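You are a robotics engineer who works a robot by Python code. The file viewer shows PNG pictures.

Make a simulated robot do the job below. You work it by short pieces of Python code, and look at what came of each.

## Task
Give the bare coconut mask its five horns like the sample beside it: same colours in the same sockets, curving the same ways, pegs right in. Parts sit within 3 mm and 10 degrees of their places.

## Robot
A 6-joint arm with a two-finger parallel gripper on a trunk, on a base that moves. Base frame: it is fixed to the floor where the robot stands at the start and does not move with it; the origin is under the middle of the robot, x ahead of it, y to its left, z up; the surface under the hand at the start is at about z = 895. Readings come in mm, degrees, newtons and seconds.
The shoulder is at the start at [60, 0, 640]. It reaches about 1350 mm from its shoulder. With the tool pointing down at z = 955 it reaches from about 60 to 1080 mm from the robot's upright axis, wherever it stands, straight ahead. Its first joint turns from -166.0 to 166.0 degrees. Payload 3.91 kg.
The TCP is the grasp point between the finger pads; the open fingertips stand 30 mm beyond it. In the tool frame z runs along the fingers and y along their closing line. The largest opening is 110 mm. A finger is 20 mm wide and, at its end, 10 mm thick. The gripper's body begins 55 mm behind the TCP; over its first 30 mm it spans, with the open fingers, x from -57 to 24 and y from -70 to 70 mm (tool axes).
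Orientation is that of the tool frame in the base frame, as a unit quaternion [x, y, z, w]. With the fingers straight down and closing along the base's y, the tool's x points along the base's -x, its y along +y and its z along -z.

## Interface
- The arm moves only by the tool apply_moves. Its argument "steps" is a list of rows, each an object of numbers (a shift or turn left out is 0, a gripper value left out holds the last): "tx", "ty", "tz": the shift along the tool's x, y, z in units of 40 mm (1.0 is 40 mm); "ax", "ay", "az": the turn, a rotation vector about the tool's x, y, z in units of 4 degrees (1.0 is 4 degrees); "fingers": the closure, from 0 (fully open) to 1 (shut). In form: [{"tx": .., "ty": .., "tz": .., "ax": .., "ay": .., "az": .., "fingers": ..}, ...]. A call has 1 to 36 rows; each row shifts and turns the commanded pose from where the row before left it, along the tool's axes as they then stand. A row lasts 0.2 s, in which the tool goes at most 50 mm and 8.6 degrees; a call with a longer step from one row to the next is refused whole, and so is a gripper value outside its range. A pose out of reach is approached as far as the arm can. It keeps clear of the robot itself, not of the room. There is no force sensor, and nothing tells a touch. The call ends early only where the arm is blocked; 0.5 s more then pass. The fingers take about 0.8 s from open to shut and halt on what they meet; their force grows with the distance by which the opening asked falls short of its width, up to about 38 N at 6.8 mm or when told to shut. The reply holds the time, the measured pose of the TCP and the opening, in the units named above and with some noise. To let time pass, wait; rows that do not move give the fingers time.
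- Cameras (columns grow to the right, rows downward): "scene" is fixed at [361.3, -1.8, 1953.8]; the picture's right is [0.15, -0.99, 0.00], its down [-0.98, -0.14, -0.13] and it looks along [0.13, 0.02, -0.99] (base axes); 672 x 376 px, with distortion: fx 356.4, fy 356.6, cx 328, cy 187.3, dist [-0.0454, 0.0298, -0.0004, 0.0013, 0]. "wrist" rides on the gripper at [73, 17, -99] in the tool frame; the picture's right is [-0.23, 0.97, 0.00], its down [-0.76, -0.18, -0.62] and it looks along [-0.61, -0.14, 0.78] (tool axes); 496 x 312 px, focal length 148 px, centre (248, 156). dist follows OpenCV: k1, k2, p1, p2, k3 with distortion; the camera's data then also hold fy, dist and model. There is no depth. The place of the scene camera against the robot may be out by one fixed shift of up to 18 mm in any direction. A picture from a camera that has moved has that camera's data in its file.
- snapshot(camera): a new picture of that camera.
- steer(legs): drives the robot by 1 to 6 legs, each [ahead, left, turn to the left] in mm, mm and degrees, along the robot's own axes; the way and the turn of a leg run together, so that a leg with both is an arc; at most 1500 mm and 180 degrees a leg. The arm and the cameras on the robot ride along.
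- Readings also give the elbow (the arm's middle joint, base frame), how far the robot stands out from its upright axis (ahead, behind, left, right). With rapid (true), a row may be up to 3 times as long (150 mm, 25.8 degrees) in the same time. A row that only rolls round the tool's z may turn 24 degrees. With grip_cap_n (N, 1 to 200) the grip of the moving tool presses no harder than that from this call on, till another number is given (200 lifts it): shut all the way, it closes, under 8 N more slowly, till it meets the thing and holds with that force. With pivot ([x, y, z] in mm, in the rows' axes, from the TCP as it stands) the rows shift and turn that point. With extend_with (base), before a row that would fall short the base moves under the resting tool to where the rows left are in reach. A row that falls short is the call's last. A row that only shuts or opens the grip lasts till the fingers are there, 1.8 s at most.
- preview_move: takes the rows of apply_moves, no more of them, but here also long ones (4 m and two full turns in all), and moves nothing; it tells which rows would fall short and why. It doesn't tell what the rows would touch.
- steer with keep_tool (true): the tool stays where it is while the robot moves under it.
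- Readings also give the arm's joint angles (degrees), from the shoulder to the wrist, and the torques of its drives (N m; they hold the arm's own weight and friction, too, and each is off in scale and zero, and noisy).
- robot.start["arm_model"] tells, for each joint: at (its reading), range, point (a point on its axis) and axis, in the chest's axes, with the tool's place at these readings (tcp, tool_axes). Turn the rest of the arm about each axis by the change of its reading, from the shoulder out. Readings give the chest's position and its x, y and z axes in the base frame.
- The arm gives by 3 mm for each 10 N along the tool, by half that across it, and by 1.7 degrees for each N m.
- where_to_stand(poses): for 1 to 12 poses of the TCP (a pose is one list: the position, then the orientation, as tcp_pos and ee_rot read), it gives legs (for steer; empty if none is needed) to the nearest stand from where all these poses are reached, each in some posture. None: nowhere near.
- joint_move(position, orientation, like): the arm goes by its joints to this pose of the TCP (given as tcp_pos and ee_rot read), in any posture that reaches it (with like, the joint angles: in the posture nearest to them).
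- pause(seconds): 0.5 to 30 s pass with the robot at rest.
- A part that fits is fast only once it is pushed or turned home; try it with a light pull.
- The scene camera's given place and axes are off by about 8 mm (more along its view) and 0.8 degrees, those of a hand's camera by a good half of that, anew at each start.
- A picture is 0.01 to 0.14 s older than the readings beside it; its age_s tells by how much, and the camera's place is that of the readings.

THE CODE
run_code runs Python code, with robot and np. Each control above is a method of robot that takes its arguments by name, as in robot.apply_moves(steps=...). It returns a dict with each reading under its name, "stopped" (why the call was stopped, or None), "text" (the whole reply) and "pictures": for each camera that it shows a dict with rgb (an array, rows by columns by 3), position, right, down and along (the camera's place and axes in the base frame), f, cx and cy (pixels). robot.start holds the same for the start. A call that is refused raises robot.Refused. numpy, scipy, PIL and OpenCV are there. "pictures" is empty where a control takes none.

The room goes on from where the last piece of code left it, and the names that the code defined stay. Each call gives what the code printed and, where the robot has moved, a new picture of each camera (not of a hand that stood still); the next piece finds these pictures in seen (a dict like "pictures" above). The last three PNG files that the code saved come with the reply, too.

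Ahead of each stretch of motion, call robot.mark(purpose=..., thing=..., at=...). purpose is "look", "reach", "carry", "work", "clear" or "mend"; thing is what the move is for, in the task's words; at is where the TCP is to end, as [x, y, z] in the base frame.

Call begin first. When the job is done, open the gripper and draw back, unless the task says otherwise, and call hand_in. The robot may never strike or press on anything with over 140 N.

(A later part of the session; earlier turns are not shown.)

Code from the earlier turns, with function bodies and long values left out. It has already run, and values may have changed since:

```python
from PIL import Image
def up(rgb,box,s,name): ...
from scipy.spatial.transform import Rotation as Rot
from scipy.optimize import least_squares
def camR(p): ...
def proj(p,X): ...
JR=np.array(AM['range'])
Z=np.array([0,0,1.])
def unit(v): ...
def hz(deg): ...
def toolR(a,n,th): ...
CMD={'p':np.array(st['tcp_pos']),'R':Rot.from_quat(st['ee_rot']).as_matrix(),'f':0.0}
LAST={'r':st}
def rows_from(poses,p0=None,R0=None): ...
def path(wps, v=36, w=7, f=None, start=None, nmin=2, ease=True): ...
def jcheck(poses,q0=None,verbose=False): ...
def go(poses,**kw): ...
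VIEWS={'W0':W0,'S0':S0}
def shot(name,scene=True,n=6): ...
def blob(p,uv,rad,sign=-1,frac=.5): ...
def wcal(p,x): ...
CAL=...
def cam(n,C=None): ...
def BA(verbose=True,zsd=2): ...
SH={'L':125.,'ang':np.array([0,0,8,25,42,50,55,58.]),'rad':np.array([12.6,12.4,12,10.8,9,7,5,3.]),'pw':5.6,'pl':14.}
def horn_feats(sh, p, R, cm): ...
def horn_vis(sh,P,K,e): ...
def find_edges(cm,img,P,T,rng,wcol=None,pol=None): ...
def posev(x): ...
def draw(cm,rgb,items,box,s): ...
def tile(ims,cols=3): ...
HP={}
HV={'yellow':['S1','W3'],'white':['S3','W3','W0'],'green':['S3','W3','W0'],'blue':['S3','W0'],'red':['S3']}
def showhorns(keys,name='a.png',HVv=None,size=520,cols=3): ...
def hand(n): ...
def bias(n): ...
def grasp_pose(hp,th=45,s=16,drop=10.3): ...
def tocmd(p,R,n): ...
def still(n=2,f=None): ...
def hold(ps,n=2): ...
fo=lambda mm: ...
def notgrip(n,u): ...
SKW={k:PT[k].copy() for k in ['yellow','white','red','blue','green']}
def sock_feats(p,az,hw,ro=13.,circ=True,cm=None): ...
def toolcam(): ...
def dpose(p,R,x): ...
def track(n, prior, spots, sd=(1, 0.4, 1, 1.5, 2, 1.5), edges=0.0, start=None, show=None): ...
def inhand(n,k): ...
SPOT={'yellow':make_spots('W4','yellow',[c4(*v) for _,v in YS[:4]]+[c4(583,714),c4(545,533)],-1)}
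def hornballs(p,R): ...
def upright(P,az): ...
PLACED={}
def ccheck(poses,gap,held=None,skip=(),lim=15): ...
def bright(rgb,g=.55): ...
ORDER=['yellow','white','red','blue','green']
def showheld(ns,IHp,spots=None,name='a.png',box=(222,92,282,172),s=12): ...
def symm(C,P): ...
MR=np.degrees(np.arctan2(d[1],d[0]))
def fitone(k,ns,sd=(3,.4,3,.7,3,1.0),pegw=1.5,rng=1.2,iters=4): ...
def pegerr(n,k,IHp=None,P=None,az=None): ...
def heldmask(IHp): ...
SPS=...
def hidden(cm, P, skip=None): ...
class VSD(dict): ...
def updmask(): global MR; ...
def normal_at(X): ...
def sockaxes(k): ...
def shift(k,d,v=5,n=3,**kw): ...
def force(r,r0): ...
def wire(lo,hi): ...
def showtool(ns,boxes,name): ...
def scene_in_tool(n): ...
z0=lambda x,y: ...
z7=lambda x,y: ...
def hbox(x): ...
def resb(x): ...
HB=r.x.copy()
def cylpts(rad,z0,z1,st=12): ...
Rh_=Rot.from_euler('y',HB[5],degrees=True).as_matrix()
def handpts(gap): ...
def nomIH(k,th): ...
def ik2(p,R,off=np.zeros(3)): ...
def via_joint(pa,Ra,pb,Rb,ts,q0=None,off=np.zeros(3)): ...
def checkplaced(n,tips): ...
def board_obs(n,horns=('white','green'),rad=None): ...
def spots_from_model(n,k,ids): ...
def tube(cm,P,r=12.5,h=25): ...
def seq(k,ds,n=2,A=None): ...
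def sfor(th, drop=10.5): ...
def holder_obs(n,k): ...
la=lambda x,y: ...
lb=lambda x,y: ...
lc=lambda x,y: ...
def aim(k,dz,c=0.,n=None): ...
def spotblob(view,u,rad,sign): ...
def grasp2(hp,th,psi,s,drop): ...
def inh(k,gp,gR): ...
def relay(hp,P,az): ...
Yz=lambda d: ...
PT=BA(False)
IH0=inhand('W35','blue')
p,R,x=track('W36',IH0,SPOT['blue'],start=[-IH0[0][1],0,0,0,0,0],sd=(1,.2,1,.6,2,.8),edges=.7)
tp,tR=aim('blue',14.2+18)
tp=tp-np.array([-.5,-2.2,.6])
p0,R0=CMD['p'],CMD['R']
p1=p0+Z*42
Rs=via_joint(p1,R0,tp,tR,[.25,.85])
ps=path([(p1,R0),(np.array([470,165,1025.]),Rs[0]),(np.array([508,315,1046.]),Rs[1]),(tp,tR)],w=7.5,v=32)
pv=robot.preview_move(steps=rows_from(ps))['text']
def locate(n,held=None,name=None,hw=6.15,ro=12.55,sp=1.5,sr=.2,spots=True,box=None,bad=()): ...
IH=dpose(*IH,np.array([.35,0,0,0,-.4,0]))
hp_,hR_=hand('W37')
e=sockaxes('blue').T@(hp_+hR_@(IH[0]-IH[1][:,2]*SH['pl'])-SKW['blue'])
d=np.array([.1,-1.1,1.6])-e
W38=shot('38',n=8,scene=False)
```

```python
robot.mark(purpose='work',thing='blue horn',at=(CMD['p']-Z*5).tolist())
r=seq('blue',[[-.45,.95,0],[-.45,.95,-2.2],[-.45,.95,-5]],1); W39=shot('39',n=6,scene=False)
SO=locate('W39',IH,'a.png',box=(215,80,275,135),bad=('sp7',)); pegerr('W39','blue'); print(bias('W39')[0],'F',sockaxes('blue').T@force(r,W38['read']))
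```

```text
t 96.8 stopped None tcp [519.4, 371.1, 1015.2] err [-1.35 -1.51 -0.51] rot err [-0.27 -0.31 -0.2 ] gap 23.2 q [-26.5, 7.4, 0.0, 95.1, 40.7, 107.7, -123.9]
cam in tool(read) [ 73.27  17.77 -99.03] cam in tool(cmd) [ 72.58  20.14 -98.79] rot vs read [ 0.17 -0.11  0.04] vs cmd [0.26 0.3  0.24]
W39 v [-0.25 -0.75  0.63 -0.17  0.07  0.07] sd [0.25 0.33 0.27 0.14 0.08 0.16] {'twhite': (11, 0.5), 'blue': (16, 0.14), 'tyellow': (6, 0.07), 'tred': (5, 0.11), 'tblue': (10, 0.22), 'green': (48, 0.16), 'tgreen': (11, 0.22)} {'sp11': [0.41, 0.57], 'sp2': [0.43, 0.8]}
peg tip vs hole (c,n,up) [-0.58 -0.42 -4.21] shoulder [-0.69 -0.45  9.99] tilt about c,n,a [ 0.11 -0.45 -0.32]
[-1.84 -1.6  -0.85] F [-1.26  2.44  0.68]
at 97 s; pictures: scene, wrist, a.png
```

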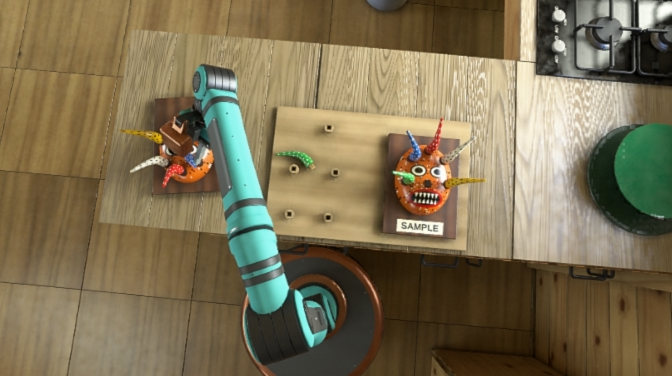

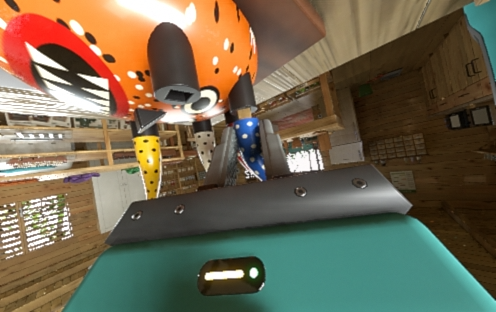

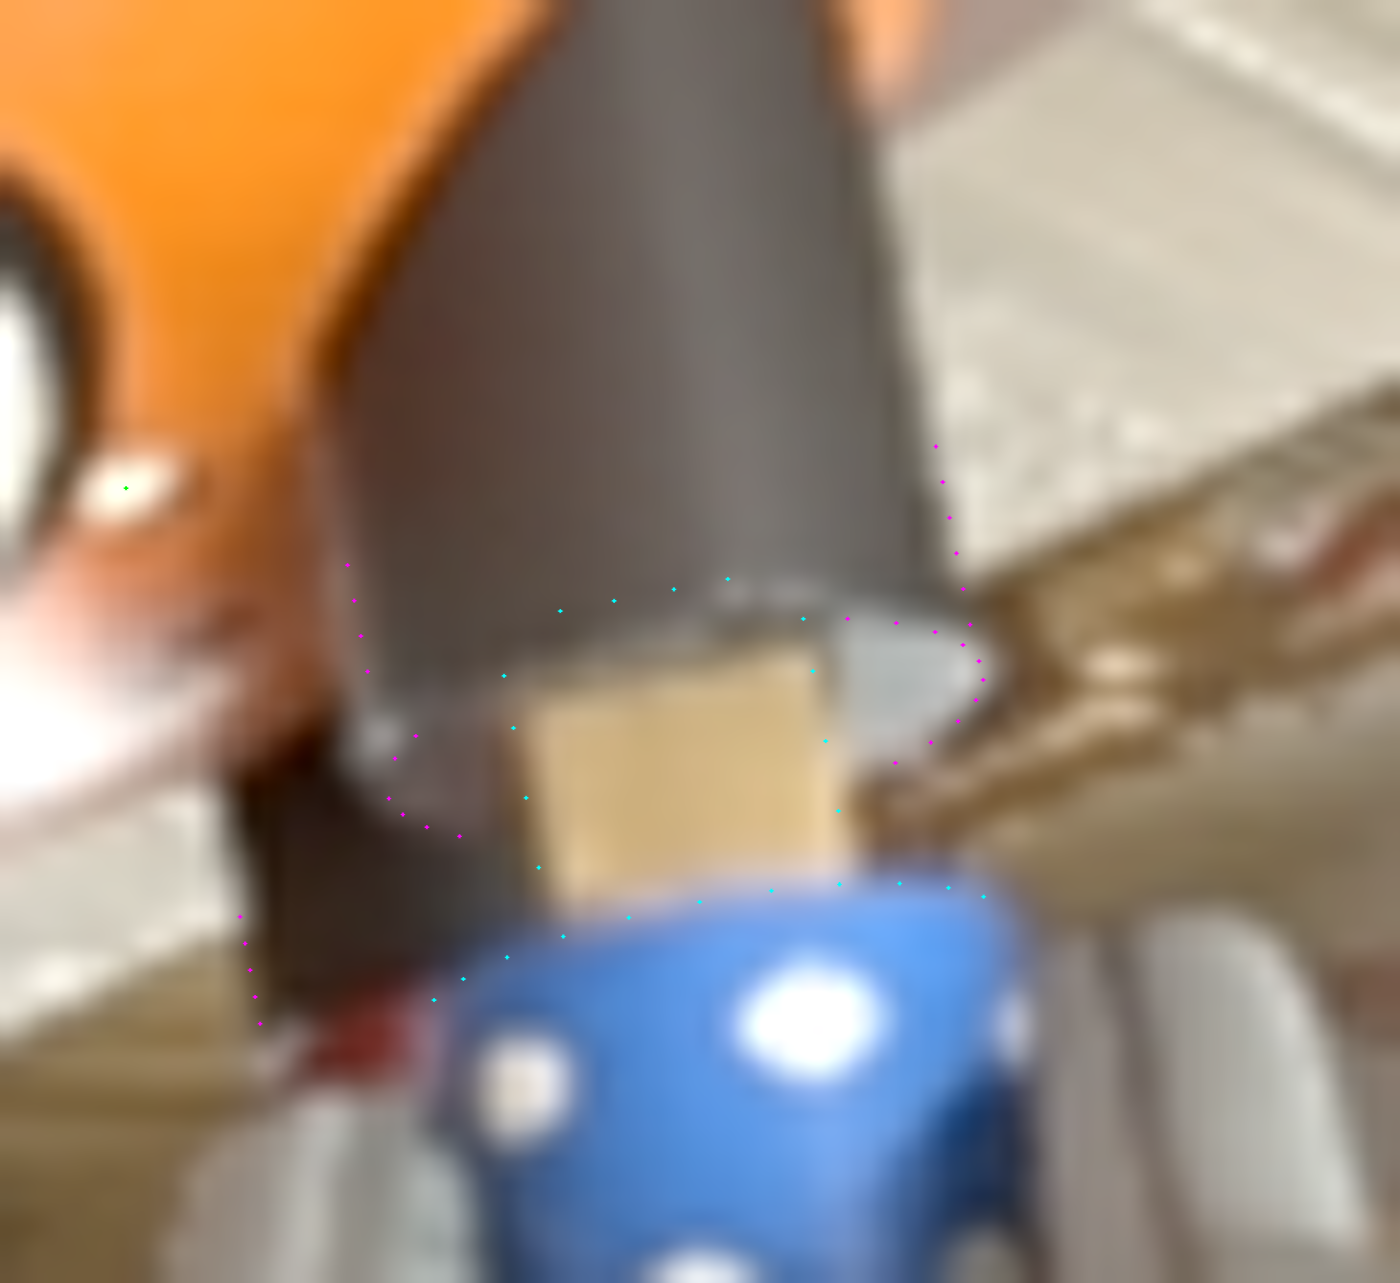

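```python
robot.mark(purpose='work',thing='blue horn',at=(CMD['p']-Z*14.5).tolist())
r=seq('blue',[[.1,-.1,-5],[.2,-.2,-10],[.2,-.2,-14.5]],1); W40=shot('40',n=6)
PLACED['blue']=upright(SKW['blue'],MR+135)
SO=locate('W40',IH,'a.png',box=(205,75,285,145),bad=('sp7',)); pegerr('W40','blue'); print(bias('W40')[0],'F',sockaxes('blue').T@force(r,W38['read']))
HW=wire(-HB[2:5],HB[2:5])@Rh_.T+[HB[0],0,HB[1]]
ims=[]
for n in ['16','20','28','33','37','40']:
    hp_,hR_=hand('W'+n); cs=cam('S'+n); u=proj(cs,hp_+hR_@[-70,0,-70])[0]
    ims.append(draw(cs,VIEWS['S'+n]['rgb'],[(proj(cs,HW@hR_.T+hp_),(255,0,255))],(u[0]-32,u[1]-32,u[0]+32,u[1]+32),8))
    print(n,unit(scene_in_tool(n)['position']-[-70,0,-70]))
Image.fromarray(tile(ims)).save('b.png')
```

```text
t 97.7 stopped None tcp [518.9, 371.0, 1004.5] err [-1.57 -1.55  3.29] rot err [ 0.21 -0.27 -0.3 ] gap 23.2 q [-26.5, 7.6, 0.0, 96.0, 40.7, 106.9, -124.9]
cam in tool(read) [ 71.55  17.84 -98.48] cam in tool(cmd) [  68.34   20.63 -100.07] rot vs read [-0.06  0.14 -0.01] vs cmd [ 0.38  0.28 -0.06]
W40 v [-0.99 -0.71 -0.68 -0.03 -0.1   0.  ] sd [0.25 0.33 0.35 0.18 0.09 0.19] {'twhite': (9, 0.24), 'tyellow': (6, 0.08), 'tblue': (7, 0.13), 'green': (49, 0.2), 'tgreen': (12, 0.19)} {}
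peg tip vs hole (c,n,up) [ -0.81  -0.81 -14.95] shoulder [-0.84 -0.87 -0.75] tilt about c,n,a [ 0.23 -0.08 -0.35]
[-1.99 -1.32  2.96] F [-1.2  -0.77 10.96]
16 [-0.4  -0.42 -0.82]
20 [-0.53 -0.13 -0.84]
28 [-0.53  0.26 -0.81]
33 [-0.04 -0.25 -0.97]
37 [-0.67  0.45 -0.59]
40 [-0.67  0.44 -0.6 ]
at 98 s; pictures: scene, wrist, a.png, b.png
```

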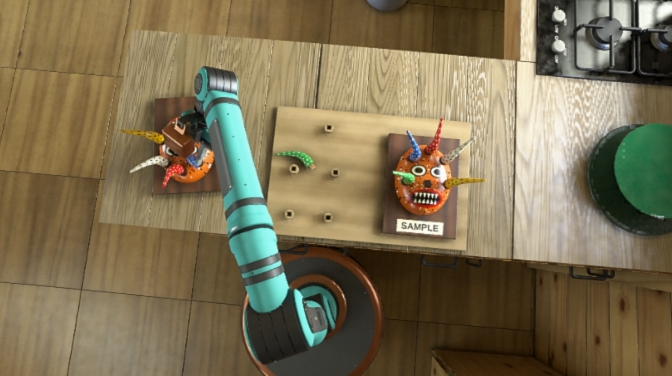

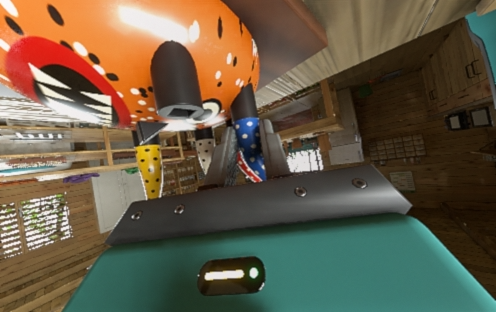

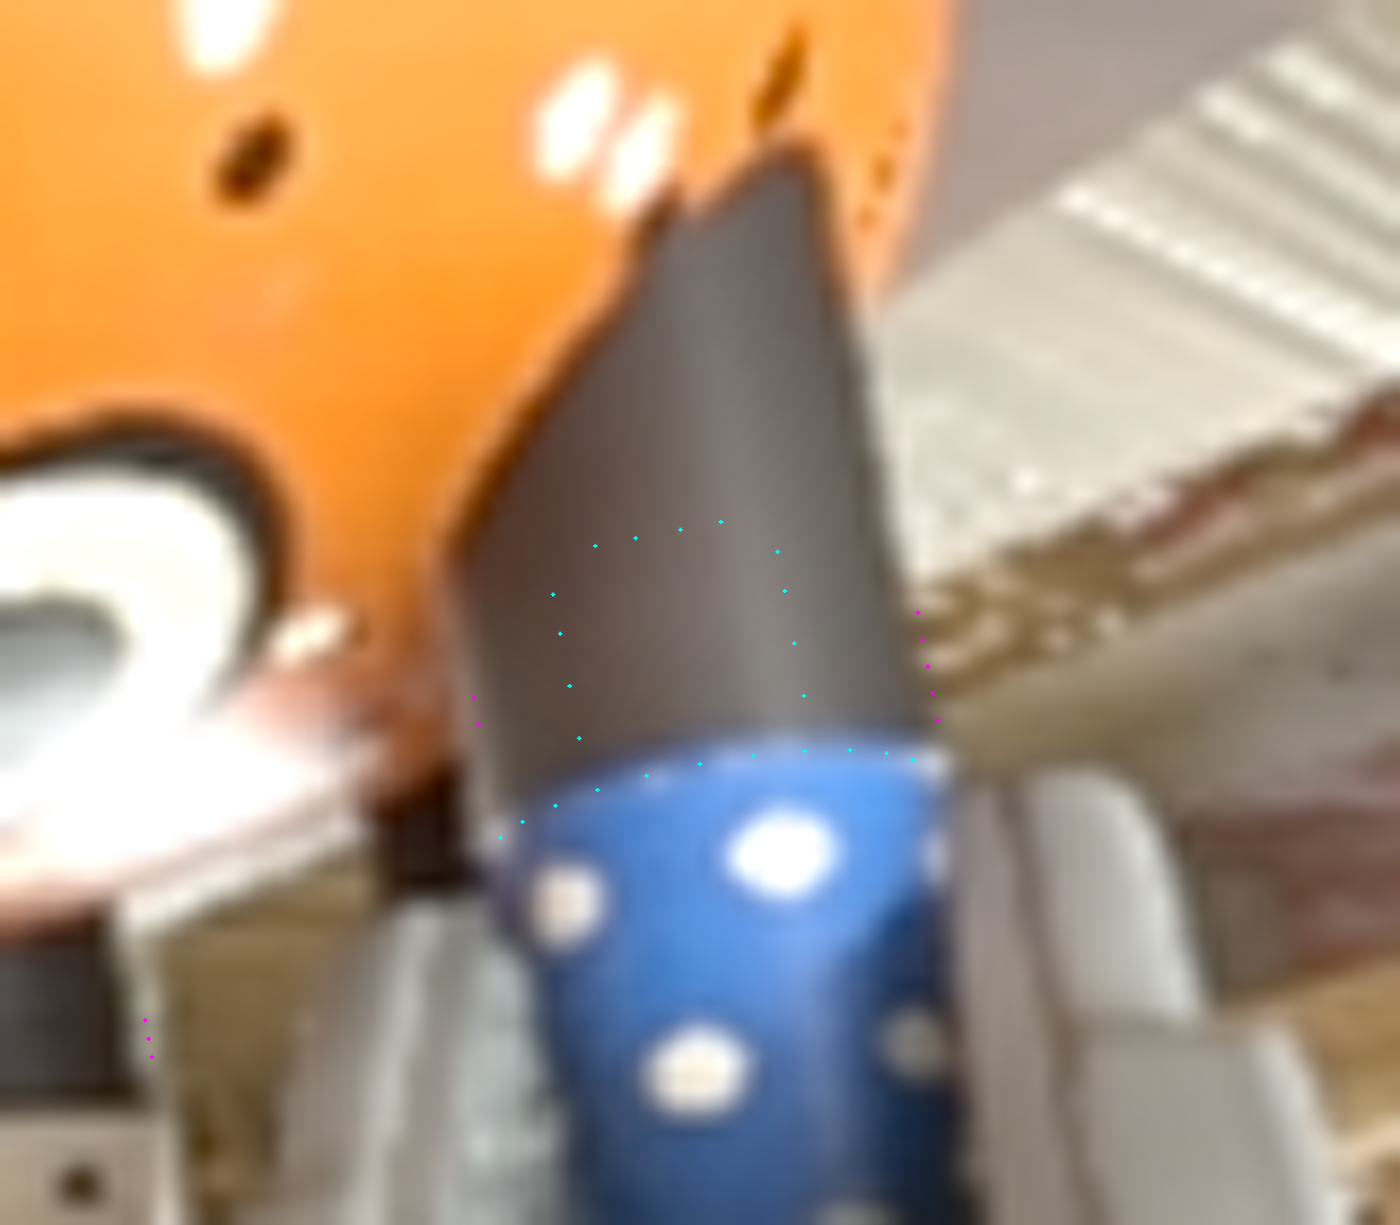

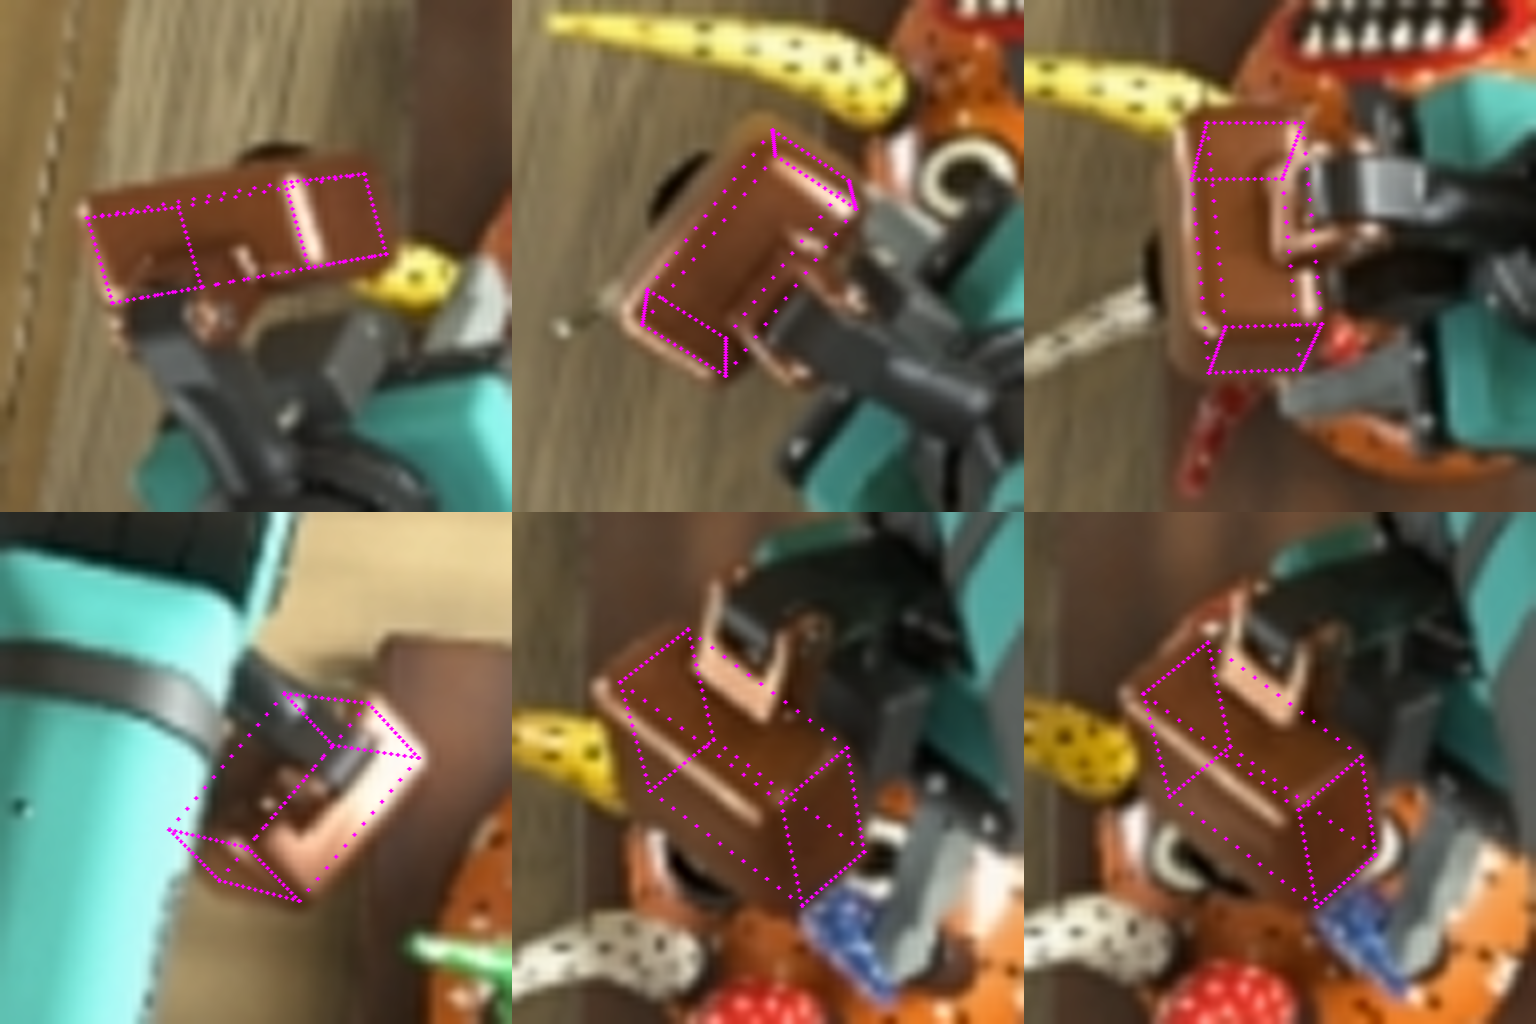

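```python
print(JR, SH)
print(posev(HP['green']))
up(VIEWS['S40']['rgb'],(130,20,420,230),4,'a.png')
```

```text
[[-164.  164.]
 [ -84.  118.]
 [   0.    0.]
 [   2.  147.]
 [-164.  164.]
 [-115.  115.]
 [-172.  172.]] {'L': np.float64(116.93018918504838), 'ang': array([ 0.  , -0.41,  2.93, 17.46, 34.11, 44.23, 52.31, 58.29]), 'rad': array([12.4 , 12.36, 12.  , 10.53,  8.54,  6.76,  4.71,  2.97]), 'pw': np.float64(6.06623162329194), 'pl': 14.2}
(array([547.26,  66.17, 919.81]), array([[-0.76, -0.05,  0.65],
       [ 0.64,  0.1 ,  0.76],
       [-0.11,  0.99, -0.04]]))
at 98 s; pictures: a.png
```

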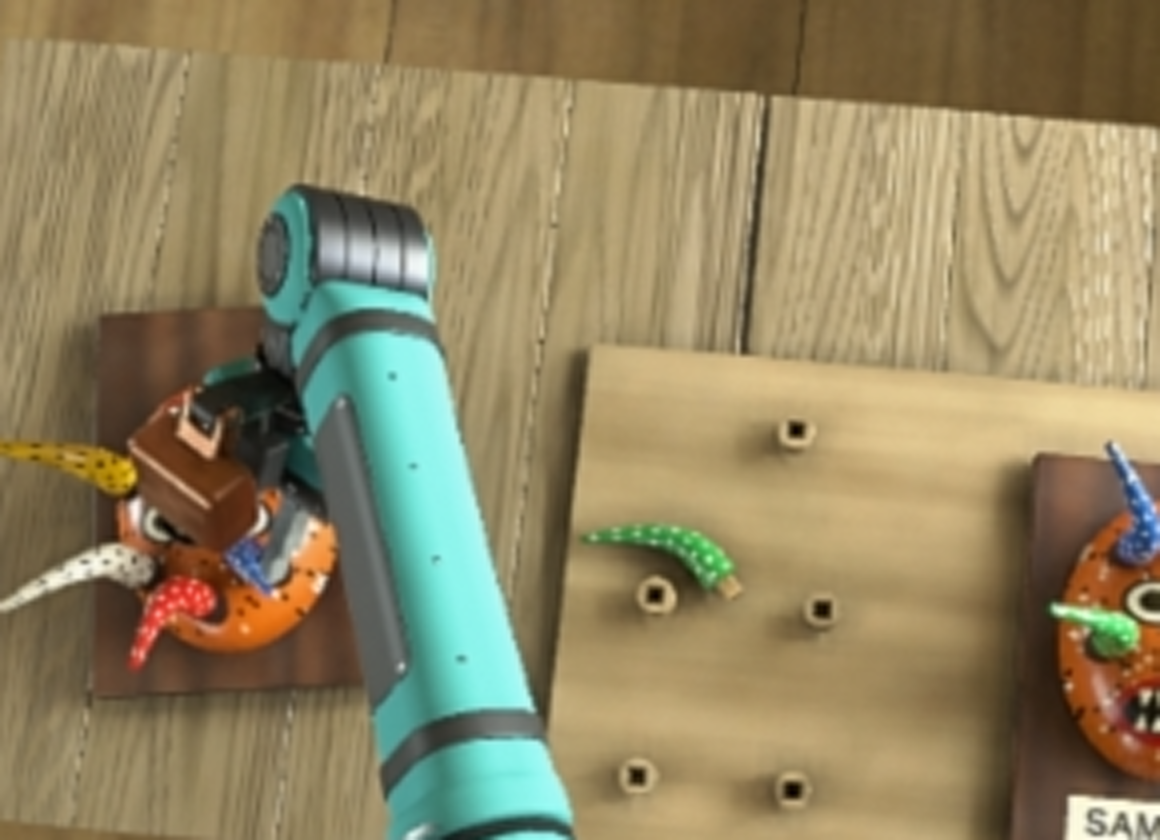

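```python
def grip2(P,az,th,x0=3.5,a0=None,yaw=0):
    C=hz(az); N=hz(az+180+yaw); R=toolR(Z,N,th)
    a0=a0 or 10*np.cos(np.radians(th))+2.5
    return P+Z*a0-N*x0-R[:,2]*30,R
def selfclear(IHp,gap=24):
    C,r=hornballs(*IHp); D=handpts(gap); return {k:round(float((np.linalg.norm(v[:,None]-C[None],axis=2)-r).min()),1) for k,v in D.items() if k!='fing'}
azG=MR+180
for th in (50,55,58,62,66,70):
  for yaw in (0,-20):
    gp,gR=grip2(SKW['green'],azG,th,yaw=yaw); p,R=upright(SKW['green'],azG); ih=(gR.T@(p-gp),gR.T@R)
    tip=ih[1]@np.array([58,0,93.])+ih[0]
    print('th',th,'yaw',yaw,'tip in tool',tip.round(),selfclear(ih),'q',ik2(gp,gR).round())
    ccheck([(gp,gR)],44,skip=('l_green','s_green'),lim=40)
```

```text
th 50 yaw 0 tip in tool [-96.  -0.   1.] {'body': 47.3, 'hous': 38.7, 'wrist': 102.5, 'cam': 108.1} q [-48.  11.   0.  88. -32. 105. 125.]
close: {('body', 'p_yellow'): (36.9, 0), ('body', 'p_white'): (26.7, 0), ('body', 'p_red'): (29.4, 0), ('body', 'p_blue'): (39.3, 0), ('wrist', 'p_yellow'): (14.4, 0), ('cam', 'p_yellow'): (-5.6, 0), ('fing', 's_blue'): (21.2, 0), ('fing', 'mask'): (12.1, 0), ('fing', 'nose'): (26.2, 0), ('fing', 'p_blue'): (13.9, 0)}
th 50 yaw -20 tip in tool [-93.  20.  -2.] {'body': 46.4, 'hous': 37.3, 'wrist': 102.0, 'cam': 108.1} q [-45.  15.   0.  84. -25. 114. 140.]
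close: {('body', 'p_yellow'): (31.3, 0), ('body', 'p_white'): (31.8, 0), ('wrist', 'p_yellow'): (28.8, 0), ('cam', 'p_yellow'): (33.5, 0), ('fing', 's_blue'): (23.3, 0), ('fing', 'mask'): (12.1, 0), ('fing', 'nose'): (19.6, 0), ('fing', 'p_blue'): (17.2, 0)}
th 55 yaw 0 tip in tool [-93.  -0.  -8.] {'body': 41.9, 'hous': 31.9, 'wrist': 97.9, 'cam': 106.3} q [-47.  10.   0.  88. -29. 102. 124.]
close: {('body', 'p_white'): (34.6, 0), ('body', 'p_red'): (30.8, 0), ('body', 'p_blue'): (36.4, 0), ('wrist', 'p_yellow'): (30.3, 0), ('cam', 'p_yellow'): (-4.1, 0), ('fing', 's_blue'): (21.5, 0), ('fing', 'mask'): (12.1, 0), ('fing', 'nose'): (28.4, 0), ('fing', 'p_blue'): (14.0, 0)}
th 55 yaw -20 tip in tool [-90.  20. -10.] {'body': 40.9, 'hous': 30.3, 'wrist': 97.3, 'cam': 106.2} q [-44.  13.   0.  84. -22. 110. 140.]
close: {('body', 'p_yellow'): (39.9, 0), ('body', 'p_white'): (35.2, 0), ('cam', 'p_yellow'): (35.1, 0), ('fing', 's_blue'): (23.2, 0), ('fing', 'mask'): (12.1, 0), ('fing', 'nose'): (21.8, 0), ('fing', 'p_blue'): (16.5, 0)}
th 58 yaw 0 tip in tool [-91.  -0. -13.] {'body': 38.4, 'hous': 27.5, 'wrist': 94.8, 'cam': 105.0} q [-46.   9.   0.  89. -26. 100. 124.]
close: {('body', 'p_white'): (39.0, 0), ('body', 'p_red'): (32.1, 0), ('body', 'p_blue'): (34.7, 0), ('wrist', 'p_yellow'): (39.8, 0), ('cam', 'p_yellow'): (-5.7, 0), ('fing', 's_blue'): (21.5, 0), ('fing', 'mask'): (12.1, 0), ('fing', 'nose'): (29.7, 0), ('fing', 'p_blue'): (14.0, 0)}
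th 58 yaw -20 tip in tool [-88.  20. -15.] {'body': 37.4, 'hous': 25.9, 'wrist': 94.1, 'cam': 105.0} q [-44.  12.   0.  85. -20. 108. 140.]
close: {('body', 'p_white'): (37.4, 0), ('cam', 'p_yellow'): (36.1, 0), ('fing', 's_blue'): (23.1, 0), ('fing', 'mask'): (12.1, 0), ('fing', 'nose'): (23.1, 0), ('fing', 'p_blue'): (16.2, 0)}
th 62 yaw 0 tip in tool [-88.  -0. -20.] {'body': 33.5, 'hous': 21.5, 'wrist': 90.4, 'cam': 103.2} q [-45.   9.   0.  89. -23.  98. 123.]
close: {('body', 'p_red'): (33.8, 0), ('body', 'p_blue'): (32.5, 0), ('cam', 'p_yellow'): (-3.9, 0), ('fing', 's_blue'): (21.4, 0), ('fing', 'mask'): (12.1, 0), ('fing', 'nose'): (31.3, 0), ('fing', 'p_blue'): (14.0, 0)}
th 62 yaw -20 tip in tool [-85.  20. -22.] {'body': 32.4, 'hous': 19.8, 'wrist': 89.7, 'cam': 103.1} q [-43.  11.   0.  85. -18. 105. 140.]
close: {('cam', 'p_yellow'): (37.7, 0), ('fing', 's_blue'): (22.9, 0), ('fing', 'mask'): (12.1, 0), ('fing', 'nose'): (24.8, 0), ('fing', 'p_blue'): (15.8, 0)}
th 66 yaw 0 tip in tool [-85.  -0. -27.] {'body': 28.2, 'hous': 15.2, 'wrist': 85.7, 'cam': 101.2} q [-44.   8.   0.  89. -20.  96. 123.]
close: {('body', 'p_red'): (36.1, 0), ('body', 'p_blue'): (30.5, 0), ('cam', 'p_yellow'): (4.7, 0), ('fing', 's_blue'): (21.3, 0), ('fing', 'mask'): (12.1, 0), ('fing', 'nose'): (32.8, 0), ('fing', 'p_blue'): (14.0, 0)}
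th 66 yaw -20 tip in tool [-82.  20. -28.] {'body': 27.0, 'hous': 13.5, 'wrist': 84.8, 'cam': 101.0} q [-42.  10.   0.  86. -15. 102. 140.]
close: {('cam', 'p_yellow'): (39.5, 0), ('fing', 's_blue'): (22.7, 0), ('fing', 'mask'): (12.1, 0), ('fing', 'nose'): (26.2, 0), ('fing', 'p_blue'): (15.4, 0)}
th 70 yaw 0 tip in tool [-81.  -0. -33.] {'body': 22.7, 'hous': 8.7, 'wrist': 80.5, 'cam': 98.8} q [-43.   7.   0.  90. -17.  94. 122.]
close: {('body', 'p_red'): (38.6, 0), ('body', 'p_blue'): (28.7, 0), ('cam', 'p_yellow'): (14.4, 0), ('fing', 's_blue'): (21.3, 0), ('fing', 'mask'): (12.1, 0), ('fing', 'nose'): (34.2, 0), ('fing', 'p_blue'): (14.0, 0)}
th 70 yaw -20 tip in tool [-78.  20. -34.] {'body': 21.3, 'hous': 7.7, 'wrist': 79.7, 'cam': 98.7} q [-41.   9.   0.  87. -13.  99. 140.]
close: {('body', 'p_blue'): (39.2, 0), ('fing', 's_blue'): (22.4, 0), ('fing', 'mask'): (12.1, 0), ('fing', 'nose'): (27.7, 0), ('fing', 'p_blue'): (15.1, 0)}
at 98 s; pictures: none, as the robot has not moved
```

```python
for th in (36,38,40,42):
    gp,gR=grasp_pose(HP['green'],th,sfor(th),10.3); cH=posev(HP['green'])[1][:,0]; cH=unit(cH*[1,1,0]); gp=gp-cH*1.0
    ih=inh('green',gp+cH*1.0,gR)
    print('th',th,'pick q',ik2(gp,gR).round(),'lifted q',ik2(gp+Z*50,gR).round(),selfclear(ih)); ccheck([(gp,gR)],32,skip=('l_green',),lim=25)
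    for hk,az in (('h3',3.5),):
        p,R=upright(PT[hk],az); Rt=R@ih[1].T; pt=p-Rt@ih[0]
        print('   ',hk,az,pt.round(),ik2(pt,Rt).round(),ik2(pt+Z*40,Rt).round()); ccheck([(pt,Rt)],44,held=ih,skip=('l_green',hk),lim=40)
for th,yaw in((55,-20),(58,-20),(58,-15),(60,-15)):
    gp,gR=grip2(SKW['green'],azG,th,yaw=yaw); print(th,yaw,[ik2(gp+Z*dz,gR).round().tolist() for dz in(0,25,60)]); ccheck([(gp+Z*dz,gR) for dz in (0,10,20,40)],44,skip=('l_green','s_green'),lim=40)
```

```text
th 36 pick q [-17.   2.   0. 105. -19. 103. -32.] lifted q [-17.   2.   0. 101. -19. 108. -34.] {'body': 43.4, 'hous': 37.3, 'wrist': 100.9, 'cam': 111.1}
close: {('hous', 'floor'): (22.2, 0), ('fing', 'floor'): (3.2, 0), ('fing', 'h2'): (-0.3, 0)}
    h3 3.5 [532.  12. 954.] [-22.  -9.   0. 121. -54.  88. 115.] [-22. -10.   0. 118. -54.  90. 112.]
close: {('cam', 'floor'): (19.2, 0), ('cam', 'h2'): (6.9, 0), ('fing', 'floor'): (24.0, 0), ('horn', 'floor'): (6.2, 0)}
th 38 pick q [-17.   3.   0. 105. -20. 104. -32.] lifted q [-17.   2.   0. 101. -20. 109. -33.] {'body': 41.7, 'hous': 36.1, 'wrist': 99.0, 'cam': 111.0}
close: {('hous', 'floor'): (18.7, 0), ('fing', 'floor'): (3.2, 0), ('fing', 'h2'): (-0.4, 0)}
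    h3 3.5 [532.  12. 955.] [-22. -10.   0. 121. -53.  87. 114.] [-22. -11.   0. 117. -53.  90. 111.]
close: {('cam', 'floor'): (24.1, 0), ('cam', 'h2'): (10.7, 0), ('fing', 'floor'): (23.9, 0), ('horn', 'floor'): (6.2, 0)}
th 40 pick q [-18.   4.   0. 105. -21. 106. -31.] lifted q [-18.   3.   0. 101. -21. 111. -33.] {'body': 40.0, 'hous': 34.9, 'wrist': 97.1, 'cam': 110.8}
close: {('hous', 'floor'): (15.2, 0), ('fing', 'floor'): (3.3, 0), ('fing', 'h2'): (-0.6, 0)}
    h3 3.5 [532.  11. 956.] [-21. -10.   0. 120. -51.  86. 113.] [-21. -11.   0. 117. -51.  89. 110.]
close: {('cam', 'floor'): (29.0, 0), ('cam', 'h2'): (13.1, 0), ('fing', 'floor'): (23.9, 0), ('horn', 'floor'): (6.2, 0)}
th 42 pick q [-18.   4.   0. 105. -22. 107. -31.] lifted q [-18.   3.   0. 101. -22. 112. -33.] {'body': 38.3, 'hous': 33.8, 'wrist': 95.1, 'cam': 110.6}
close: {('hous', 'floor'): (11.6, 0), ('fing', 'floor'): (3.3, 0), ('fing', 'h2'): (-0.7, 0)}
    h3 3.5 [532.  11. 956.] [-21. -10.   0. 120. -49.  85. 112.] [-21. -11.   0. 116. -49.  88. 109.]
close: {('cam', 'floor'): (33.9, 0), ('cam', 'h2'): (16.5, 0), ('fing', 'floor'): (23.9, 0), ('horn', 'floor'): (6.2, 0)}
55 -20 [[-44.0, 13.0, 0.0, 84.0, -22.0, 110.0, 140.0], [-44.0, 13.0, 0.0, 82.0, -22.0, 113.0, 139.0], [-44.0, 13.0, 0.0, 78.0, -23.0, 116.0, 138.0]]
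close: {('body', 'p_yellow'): (39.9, 0), ('body', 'p_white'): (35.2, 0), ('cam', 'p_yellow'): (35.1, 0), ('fing', 's_blue'): (23.2, 0), ('fing', 'mask'): (12.1, 0), ('fing', 'nose'): (21.8, 0), ('fing', 'p_blue'): (16.5, 0)}
58 -20 [[-44.0, 12.0, 0.0, 85.0, -20.0, 108.0, 140.0], [-44.0, 12.0, 0.0, 82.0, -20.0, 111.0, 139.0], [-44.0, 13.0, 0.0, 78.0, -21.0, 114.0, 138.0]]
close: {('body', 'p_white'): (37.4, 0), ('cam', 'p_yellow'): (36.1, 0), ('fing', 's_blue'): (23.1, 0), ('fing', 'mask'): (12.1, 0), ('fing', 'nose'): (23.1, 0), ('fing', 'p_blue'): (16.2, 0)}
58 -15 [[-44.0, 12.0, 0.0, 86.0, -22.0, 106.0, 136.0], [-44.0, 12.0, 0.0, 83.0, -22.0, 109.0, 135.0], [-44.0, 12.0, 0.0, 79.0, -23.0, 112.0, 134.0]]
close: {('body', 'p_white'): (35.1, 0), ('cam', 'p_yellow'): (25.8, 0), ('fing', 's_blue'): (22.6, 0), ('fing', 'mask'): (12.1, 0), ('fing', 'nose'): (25.0, 0), ('fing', 'p_blue'): (15.9, 0)}
60 -15 [[-44.0, 11.0, 0.0, 86.0, -20.0, 105.0, 136.0], [-44.0, 11.0, 0.0, 83.0, -21.0, 107.0, 135.0], [-44.0, 11.0, 0.0, 79.0, -21.0, 111.0, 134.0]]
close: {('body', 'p_white'): (37.2, 0), ('cam', 'p_yellow'): (26.4, 0), ('fing', 's_blue'): (22.6, 0), ('fing', 'mask'): (12.1, 0), ('fing', 'nose'): (25.8, 0), ('fing', 'p_blue'): (15.9, 0)}
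at 98 s; pictures: none, as the robot has not moved
```

```python
TH=39
for psi,drop,off in ((0,10.3,-2),(-4,9.8,-1.5),(-5,9.5,-1)):
    gp,gR=grasp2(HP['green'],TH,psi,sfor(TH),drop); gp=gp+cH*off; print(psi,drop,off); ccheck([(gp-gR[:,2]*d,gR) for d in (0,4,8,14,25)],31,skip=('l_green',),lim=25)
PSI=-4; DROP=9.8; OFF=-1.5
gp,gR=grasp2(HP['green'],TH,PSI,sfor(TH),DROP); gp=gp+cH*OFF
R0=CMD['R'].copy(); p0=CMD['p']+Z*4; p1=p0-R0[:,2]*50+Z*12
pre=gp-gR[:,2]*28+np.array([1,2,-1.]); p3=pre-gR[:,2]*35+Z*10
Rm=via_joint(p1,R0,p3,gR,[.5])[0]; p2=(p1+p3)/2+Z*5
ps=path([(p1,R0),(p2,Rm),(p3,gR),(pre,gR)],start=(p0,R0))
ps=[(p,R,fo(44) if i<6 else fo(31)) for i,(p,R,_) in enumerate(ps)]
print(len(ps),pre,gp); Q=jcheck(ps); ccheck(ps[:7],44,lim=25); ccheck(ps[6:],31,lim=25)
pv=robot.preview_move(steps=rows_from([(p0,R0,None)]+ps)); print(pv['text'][:400])
```

```text
0 10.3 -2
close: {('hous', 'floor'): (16.9, 0), ('fing', 'floor'): (3.3, 0), ('fing', 'h2'): (0.8, 0)}
-4 9.8 -1.5
close: {('hous', 'floor'): (15.4, 0), ('fing', 'floor'): (2.0, 0), ('fing', 'h2'): (1.2, 0)}
-5 9.5 -1
close: {('hous', 'floor'): (15.2, 0), ('fing', 'floor'): (1.9, 0), ('fing', 'h2'): (1.0, 0)}
qa [ -24.   10.    0.   89.   41.  113. -123.] qb [-18.   7.   0.  95. -18. 113. -35.]
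23 [581.77 100.79 959.52] [568.2   86.35 938.81]
jmin [ -26.    5.    0.   89.  -18.  109. -124.] jmax [-17.   9.   0. 101.  41. 116. -34.] maxstep [2. 1. 0. 4. 3. 3. 5.] ok False
close: {('fing', 's_blue'): (18.1, 0), ('fing', 'mask'): (23.9, 0), ('fing', 'nose'): (21.2, 0), ('fing', 'p_blue'): (5.8, 0)}
close: {('fing', 'l_green'): (6.8, 16), ('fing', 'floor'): (22.7, 16), ('fing', 'h2'): (13.1, 16)}
every row is in reach
at 98 s; pictures: scene, wrist
```

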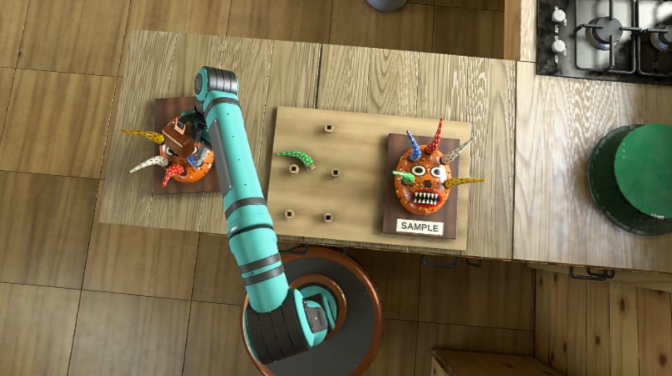

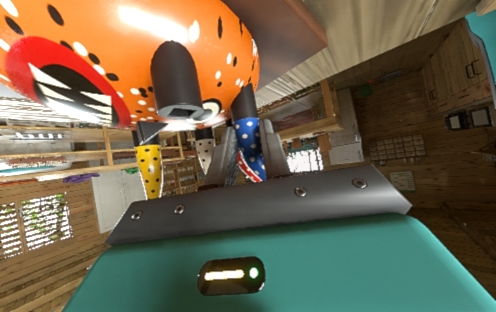

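```python
p3=pre-gR[:,2]*25+Z*6
Rm=via_joint(p1,R0,p3,gR,[.5])[0]; Rm=Rot.from_rotvec(np.radians(3)*unit(np.cross(Rm[:,2],-Z))).as_matrix()@Rm; p2=(p1+p3)/2+Z*3
ps=path([(p1,R0),(p2,Rm),(p3,gR),(pre,gR)],start=(p0,R0))
ps=[(p,R,fo(44) if i<6 else fo(31)) for i,(p,R,_) in enumerate(ps)]
Q=jcheck(ps); ccheck(ps[:7],44,lim=25); ccheck(ps[6:],31,lim=25)
if Q[:,5].max()<115:
    robot.mark(purpose='clear',thing='blue horn',at=[float(v) for v in p1])
    go([(p0,R0,None),(p0,R0,fo(44))])
    robot.mark(purpose='reach',thing='green horn',at=[float(v) for v in pre])
    go(hold(ps,2)); shot('41'); up(VIEWS['W41']['rgb'],(120,20,380,200),5,'a.png'); up(VIEWS['S41']['rgb'],(110,80,240,210),7,'b.png')
```

```text
qa [ -24.   10.    0.   89.   41.  113. -123.] qb [-18.   6.   0.  97. -18. 112. -35.]
jmin [ -26.    5.    0.   89.  -18.  109. -124.] jmax [-17.  10.   0. 101.  41. 114. -34.] maxstep [2. 1. 0. 4. 3. 3. 5.] ok True
close: {('fing', 's_blue'): (18.4, 0), ('fing', 'mask'): (24.2, 0), ('fing', 'nose'): (21.3, 0), ('fing', 'p_blue'): (5.7, 0)}
close: {('fing', 'l_green'): (6.8, 15), ('fing', 'floor'): (22.7, 15), ('fing', 'h2'): (13.1, 15)}
t 98.7 stopped None tcp [519.0, 371.3, 1005.4] err [-1.47 -1.25  0.19] rot err [ 0.01 -0.22 -0.21] gap 44.0 q [-26.5, 7.6, 0.0, 95.9, 40.7, 107.0, -124.7]
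t 103.6 stopped None tcp [580.1, 100.9, 959.6] err [-1.67  0.11  0.08] rot err [-0.31 -0.25 -0.12] gap 31.2 q [-17.4, 5.2, 0.0, 100.6, -18.1, 109.0, -34.0]
cam in tool(read) [ 74.63  15.29 -99.37] cam in tool(cmd) [ 75.19  17.46 -98.75] rot vs read [-0.03 -0.05 -0.19] vs cmd [0.19 0.02 0.15]
at 104 s; pictures: scene, wrist, a.png, b.png
```

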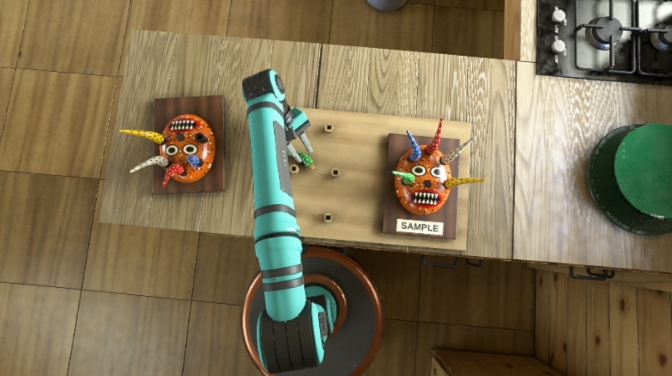

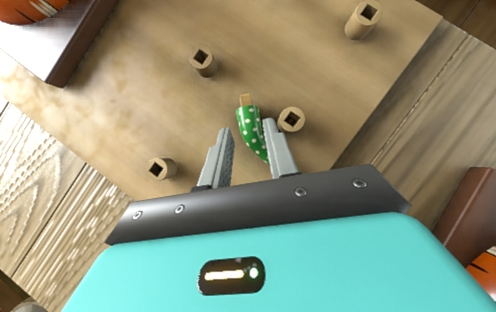

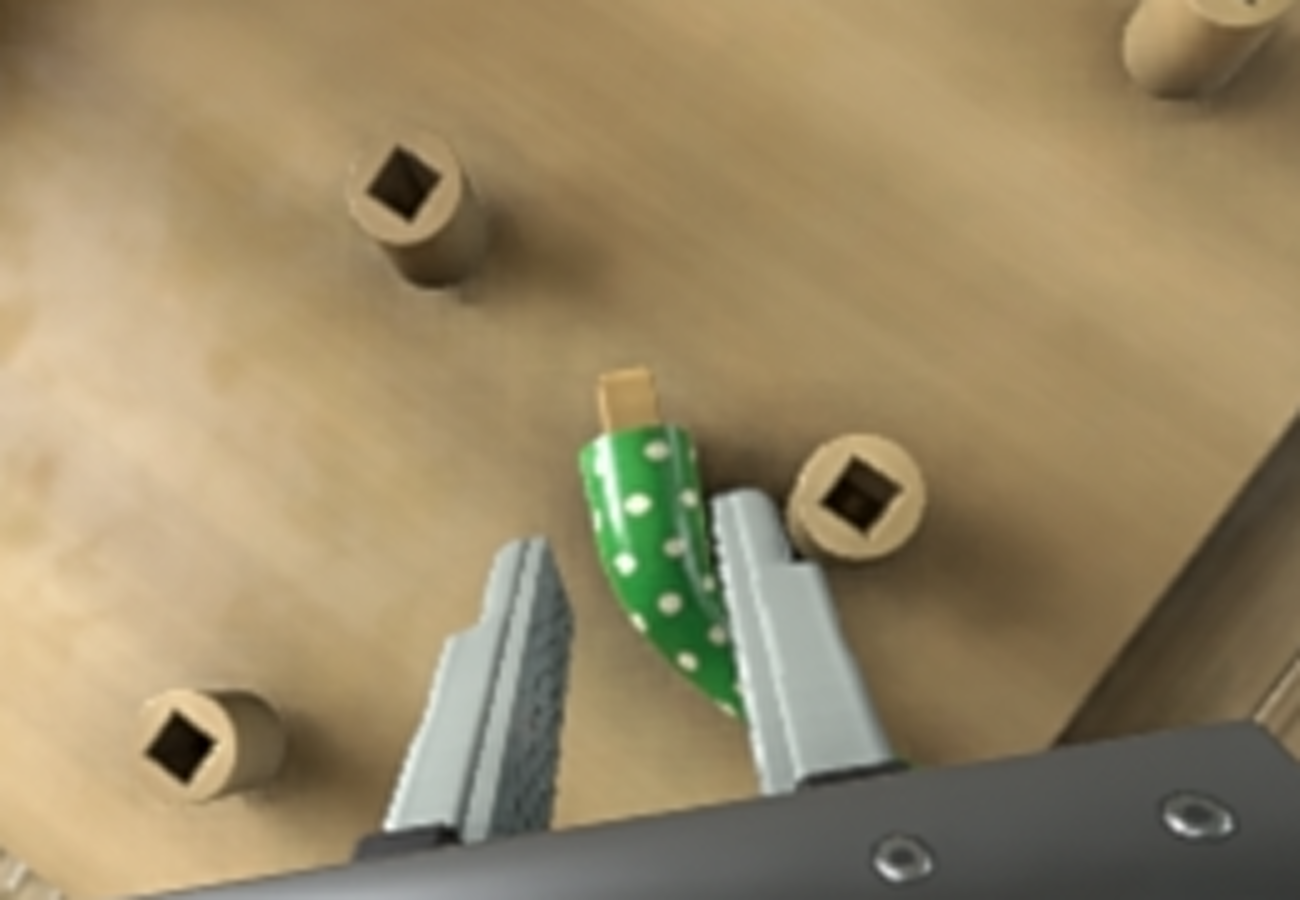

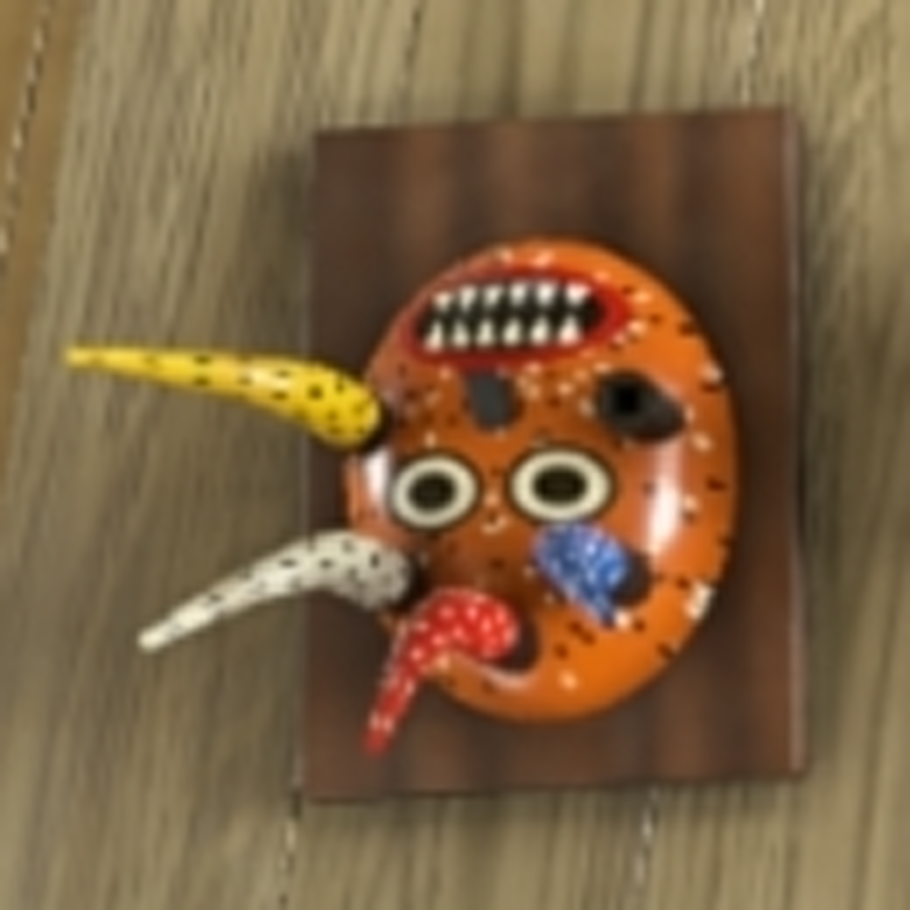

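```python
checkplaced('S41',{'blue':(110+610/7,80+620/7),'red':(110+373/7,80+746/7),'white':(110+148/7,80+638/7),'yellow':(110+73/7,80+356/7)})
board_obs('W41',horns=('green',))
print('bias',bias('W41')[0],np.degrees(Rot.from_matrix(bias('W41')[1]).as_rotvec()))
print(HV['green'])
newg=fitone('green',HV['green']+['W41'],sd=(3,.3,3,.5,3,1.0))
print(newg-HP['green'])
newg1=fitone('green',['W41'],sd=(3,.3,3,.5,3,1.0))
HP['green']=newg
showhorns(['green'],'a.png',{'green':['W41']},size=900)
```

```text
blue tip off (c,n) at nominal height [-1.29 -0.72]
red tip off (c,n) at nominal height [-0.33 -1.92]
white tip off (c,n) at nominal height [-1.97 -0.72]
yellow tip off (c,n) at nominal height [-1.55  0.17]
W41 v [-0.61  0.41  0.3  -0.01 -0.02  0.1 ] sd [0.28 0.23 0.17 0.07 0.09 0.05] {'h1': [-0.01, -0.02], 'h2': [-0.02, -0.04], 'h3': [0.09, -0.04], 'gs1': [-0.03, -0.01], 'gs2': [-0.77, 0.24], 'gs5': [0.01, 0.11]}
bias [-0.36 -1.8   1.  ] [-0.18 -0.2  -0.09]
['S3', 'W3', 'W0', 'W4']
green change [-0.21 -0.1  -0.13 -0.03  0.12  0.75] sd [0.06 0.09 0.07 0.16 0.09 0.29] 155.61360635634895 449
[ 0.08 -0.24 -0.08  0.01  0.    0.01]
green change [-0.23 -0.03 -0.26  0.28  1.06  0.9 ] sd [0.1  0.29 0.15 0.47 0.24 0.85] 18.917279932712304 57
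at 104 s; pictures: a.png
```

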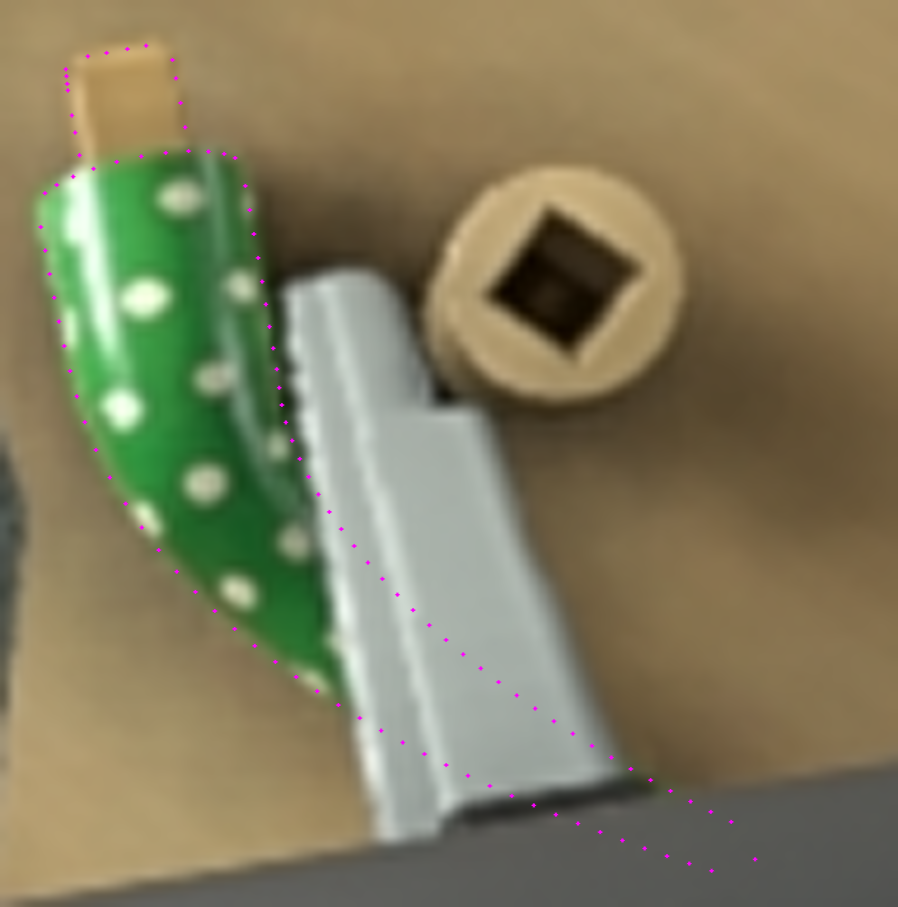

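```python
gp,gR=grasp2(HP['green'],TH,PSI,sfor(TH),DROP); gp=gp+cH*OFF
ccheck([(gp-gR[:,2]*d,gR) for d in (0,3,6,9,12,16,20,25)],31,lim=25)
cp,cR=tocmd(gp,gR,'W41'); print(cp,CMD['R'].T@(cp-CMD['p']))
robot.mark(purpose='reach',thing='green horn',at=[float(v) for v in cp])
r0=LAST['r']
r=go(hold(path([(cp,cR)],v=12),1)); print(force(r,r0))
if not r['stopped'] and abs(r['tcp_pos'][2]-cp[2])<2.5:
    go(still(1,1.0)); shot('42'); up(VIEWS['W42']['rgb'],(170,60,330,200),7,'a.png')
```

```text
close: {('hous', 'floor'): (15.3, 0), ('fing', 'floor'): (1.9, 0), ('fing', 'h2'): (1.3, 0), ('fing', 'l_green'): (1.7, 0)}
[568.6   87.95 937.74] [ 0.49  0.19 28.51]
t 104.9 stopped None tcp [565.8, 84.5, 938.3] err [-2.8  -3.45  0.56] rot err [ 0.19 -0.31  0.22] gap 31.2 q [-16.5, 3.9, 0.0, 104.3, -18.2, 106.2, -34.7]
[-2.03  1.48  1.65]
t 105.4 stopped None tcp [567.3, 85.9, 939.6] err [-1.3  -2.05  1.86] rot err [-0.03 -0.23 -0.29] gap 23.0 q [-16.4, 4.0, 0.0, 104.2, -18.0, 106.4, -34.3]
cam in tool(read) [ 72.83  16.42 -99.72] cam in tool(cmd) [ 76.05  16.62 -99.48] rot vs read [ 0.01 -0.07 -0.11] vs cmd [-0.01 -0.22  0.23]
at 105 s; pictures: scene, wrist, a.png
```

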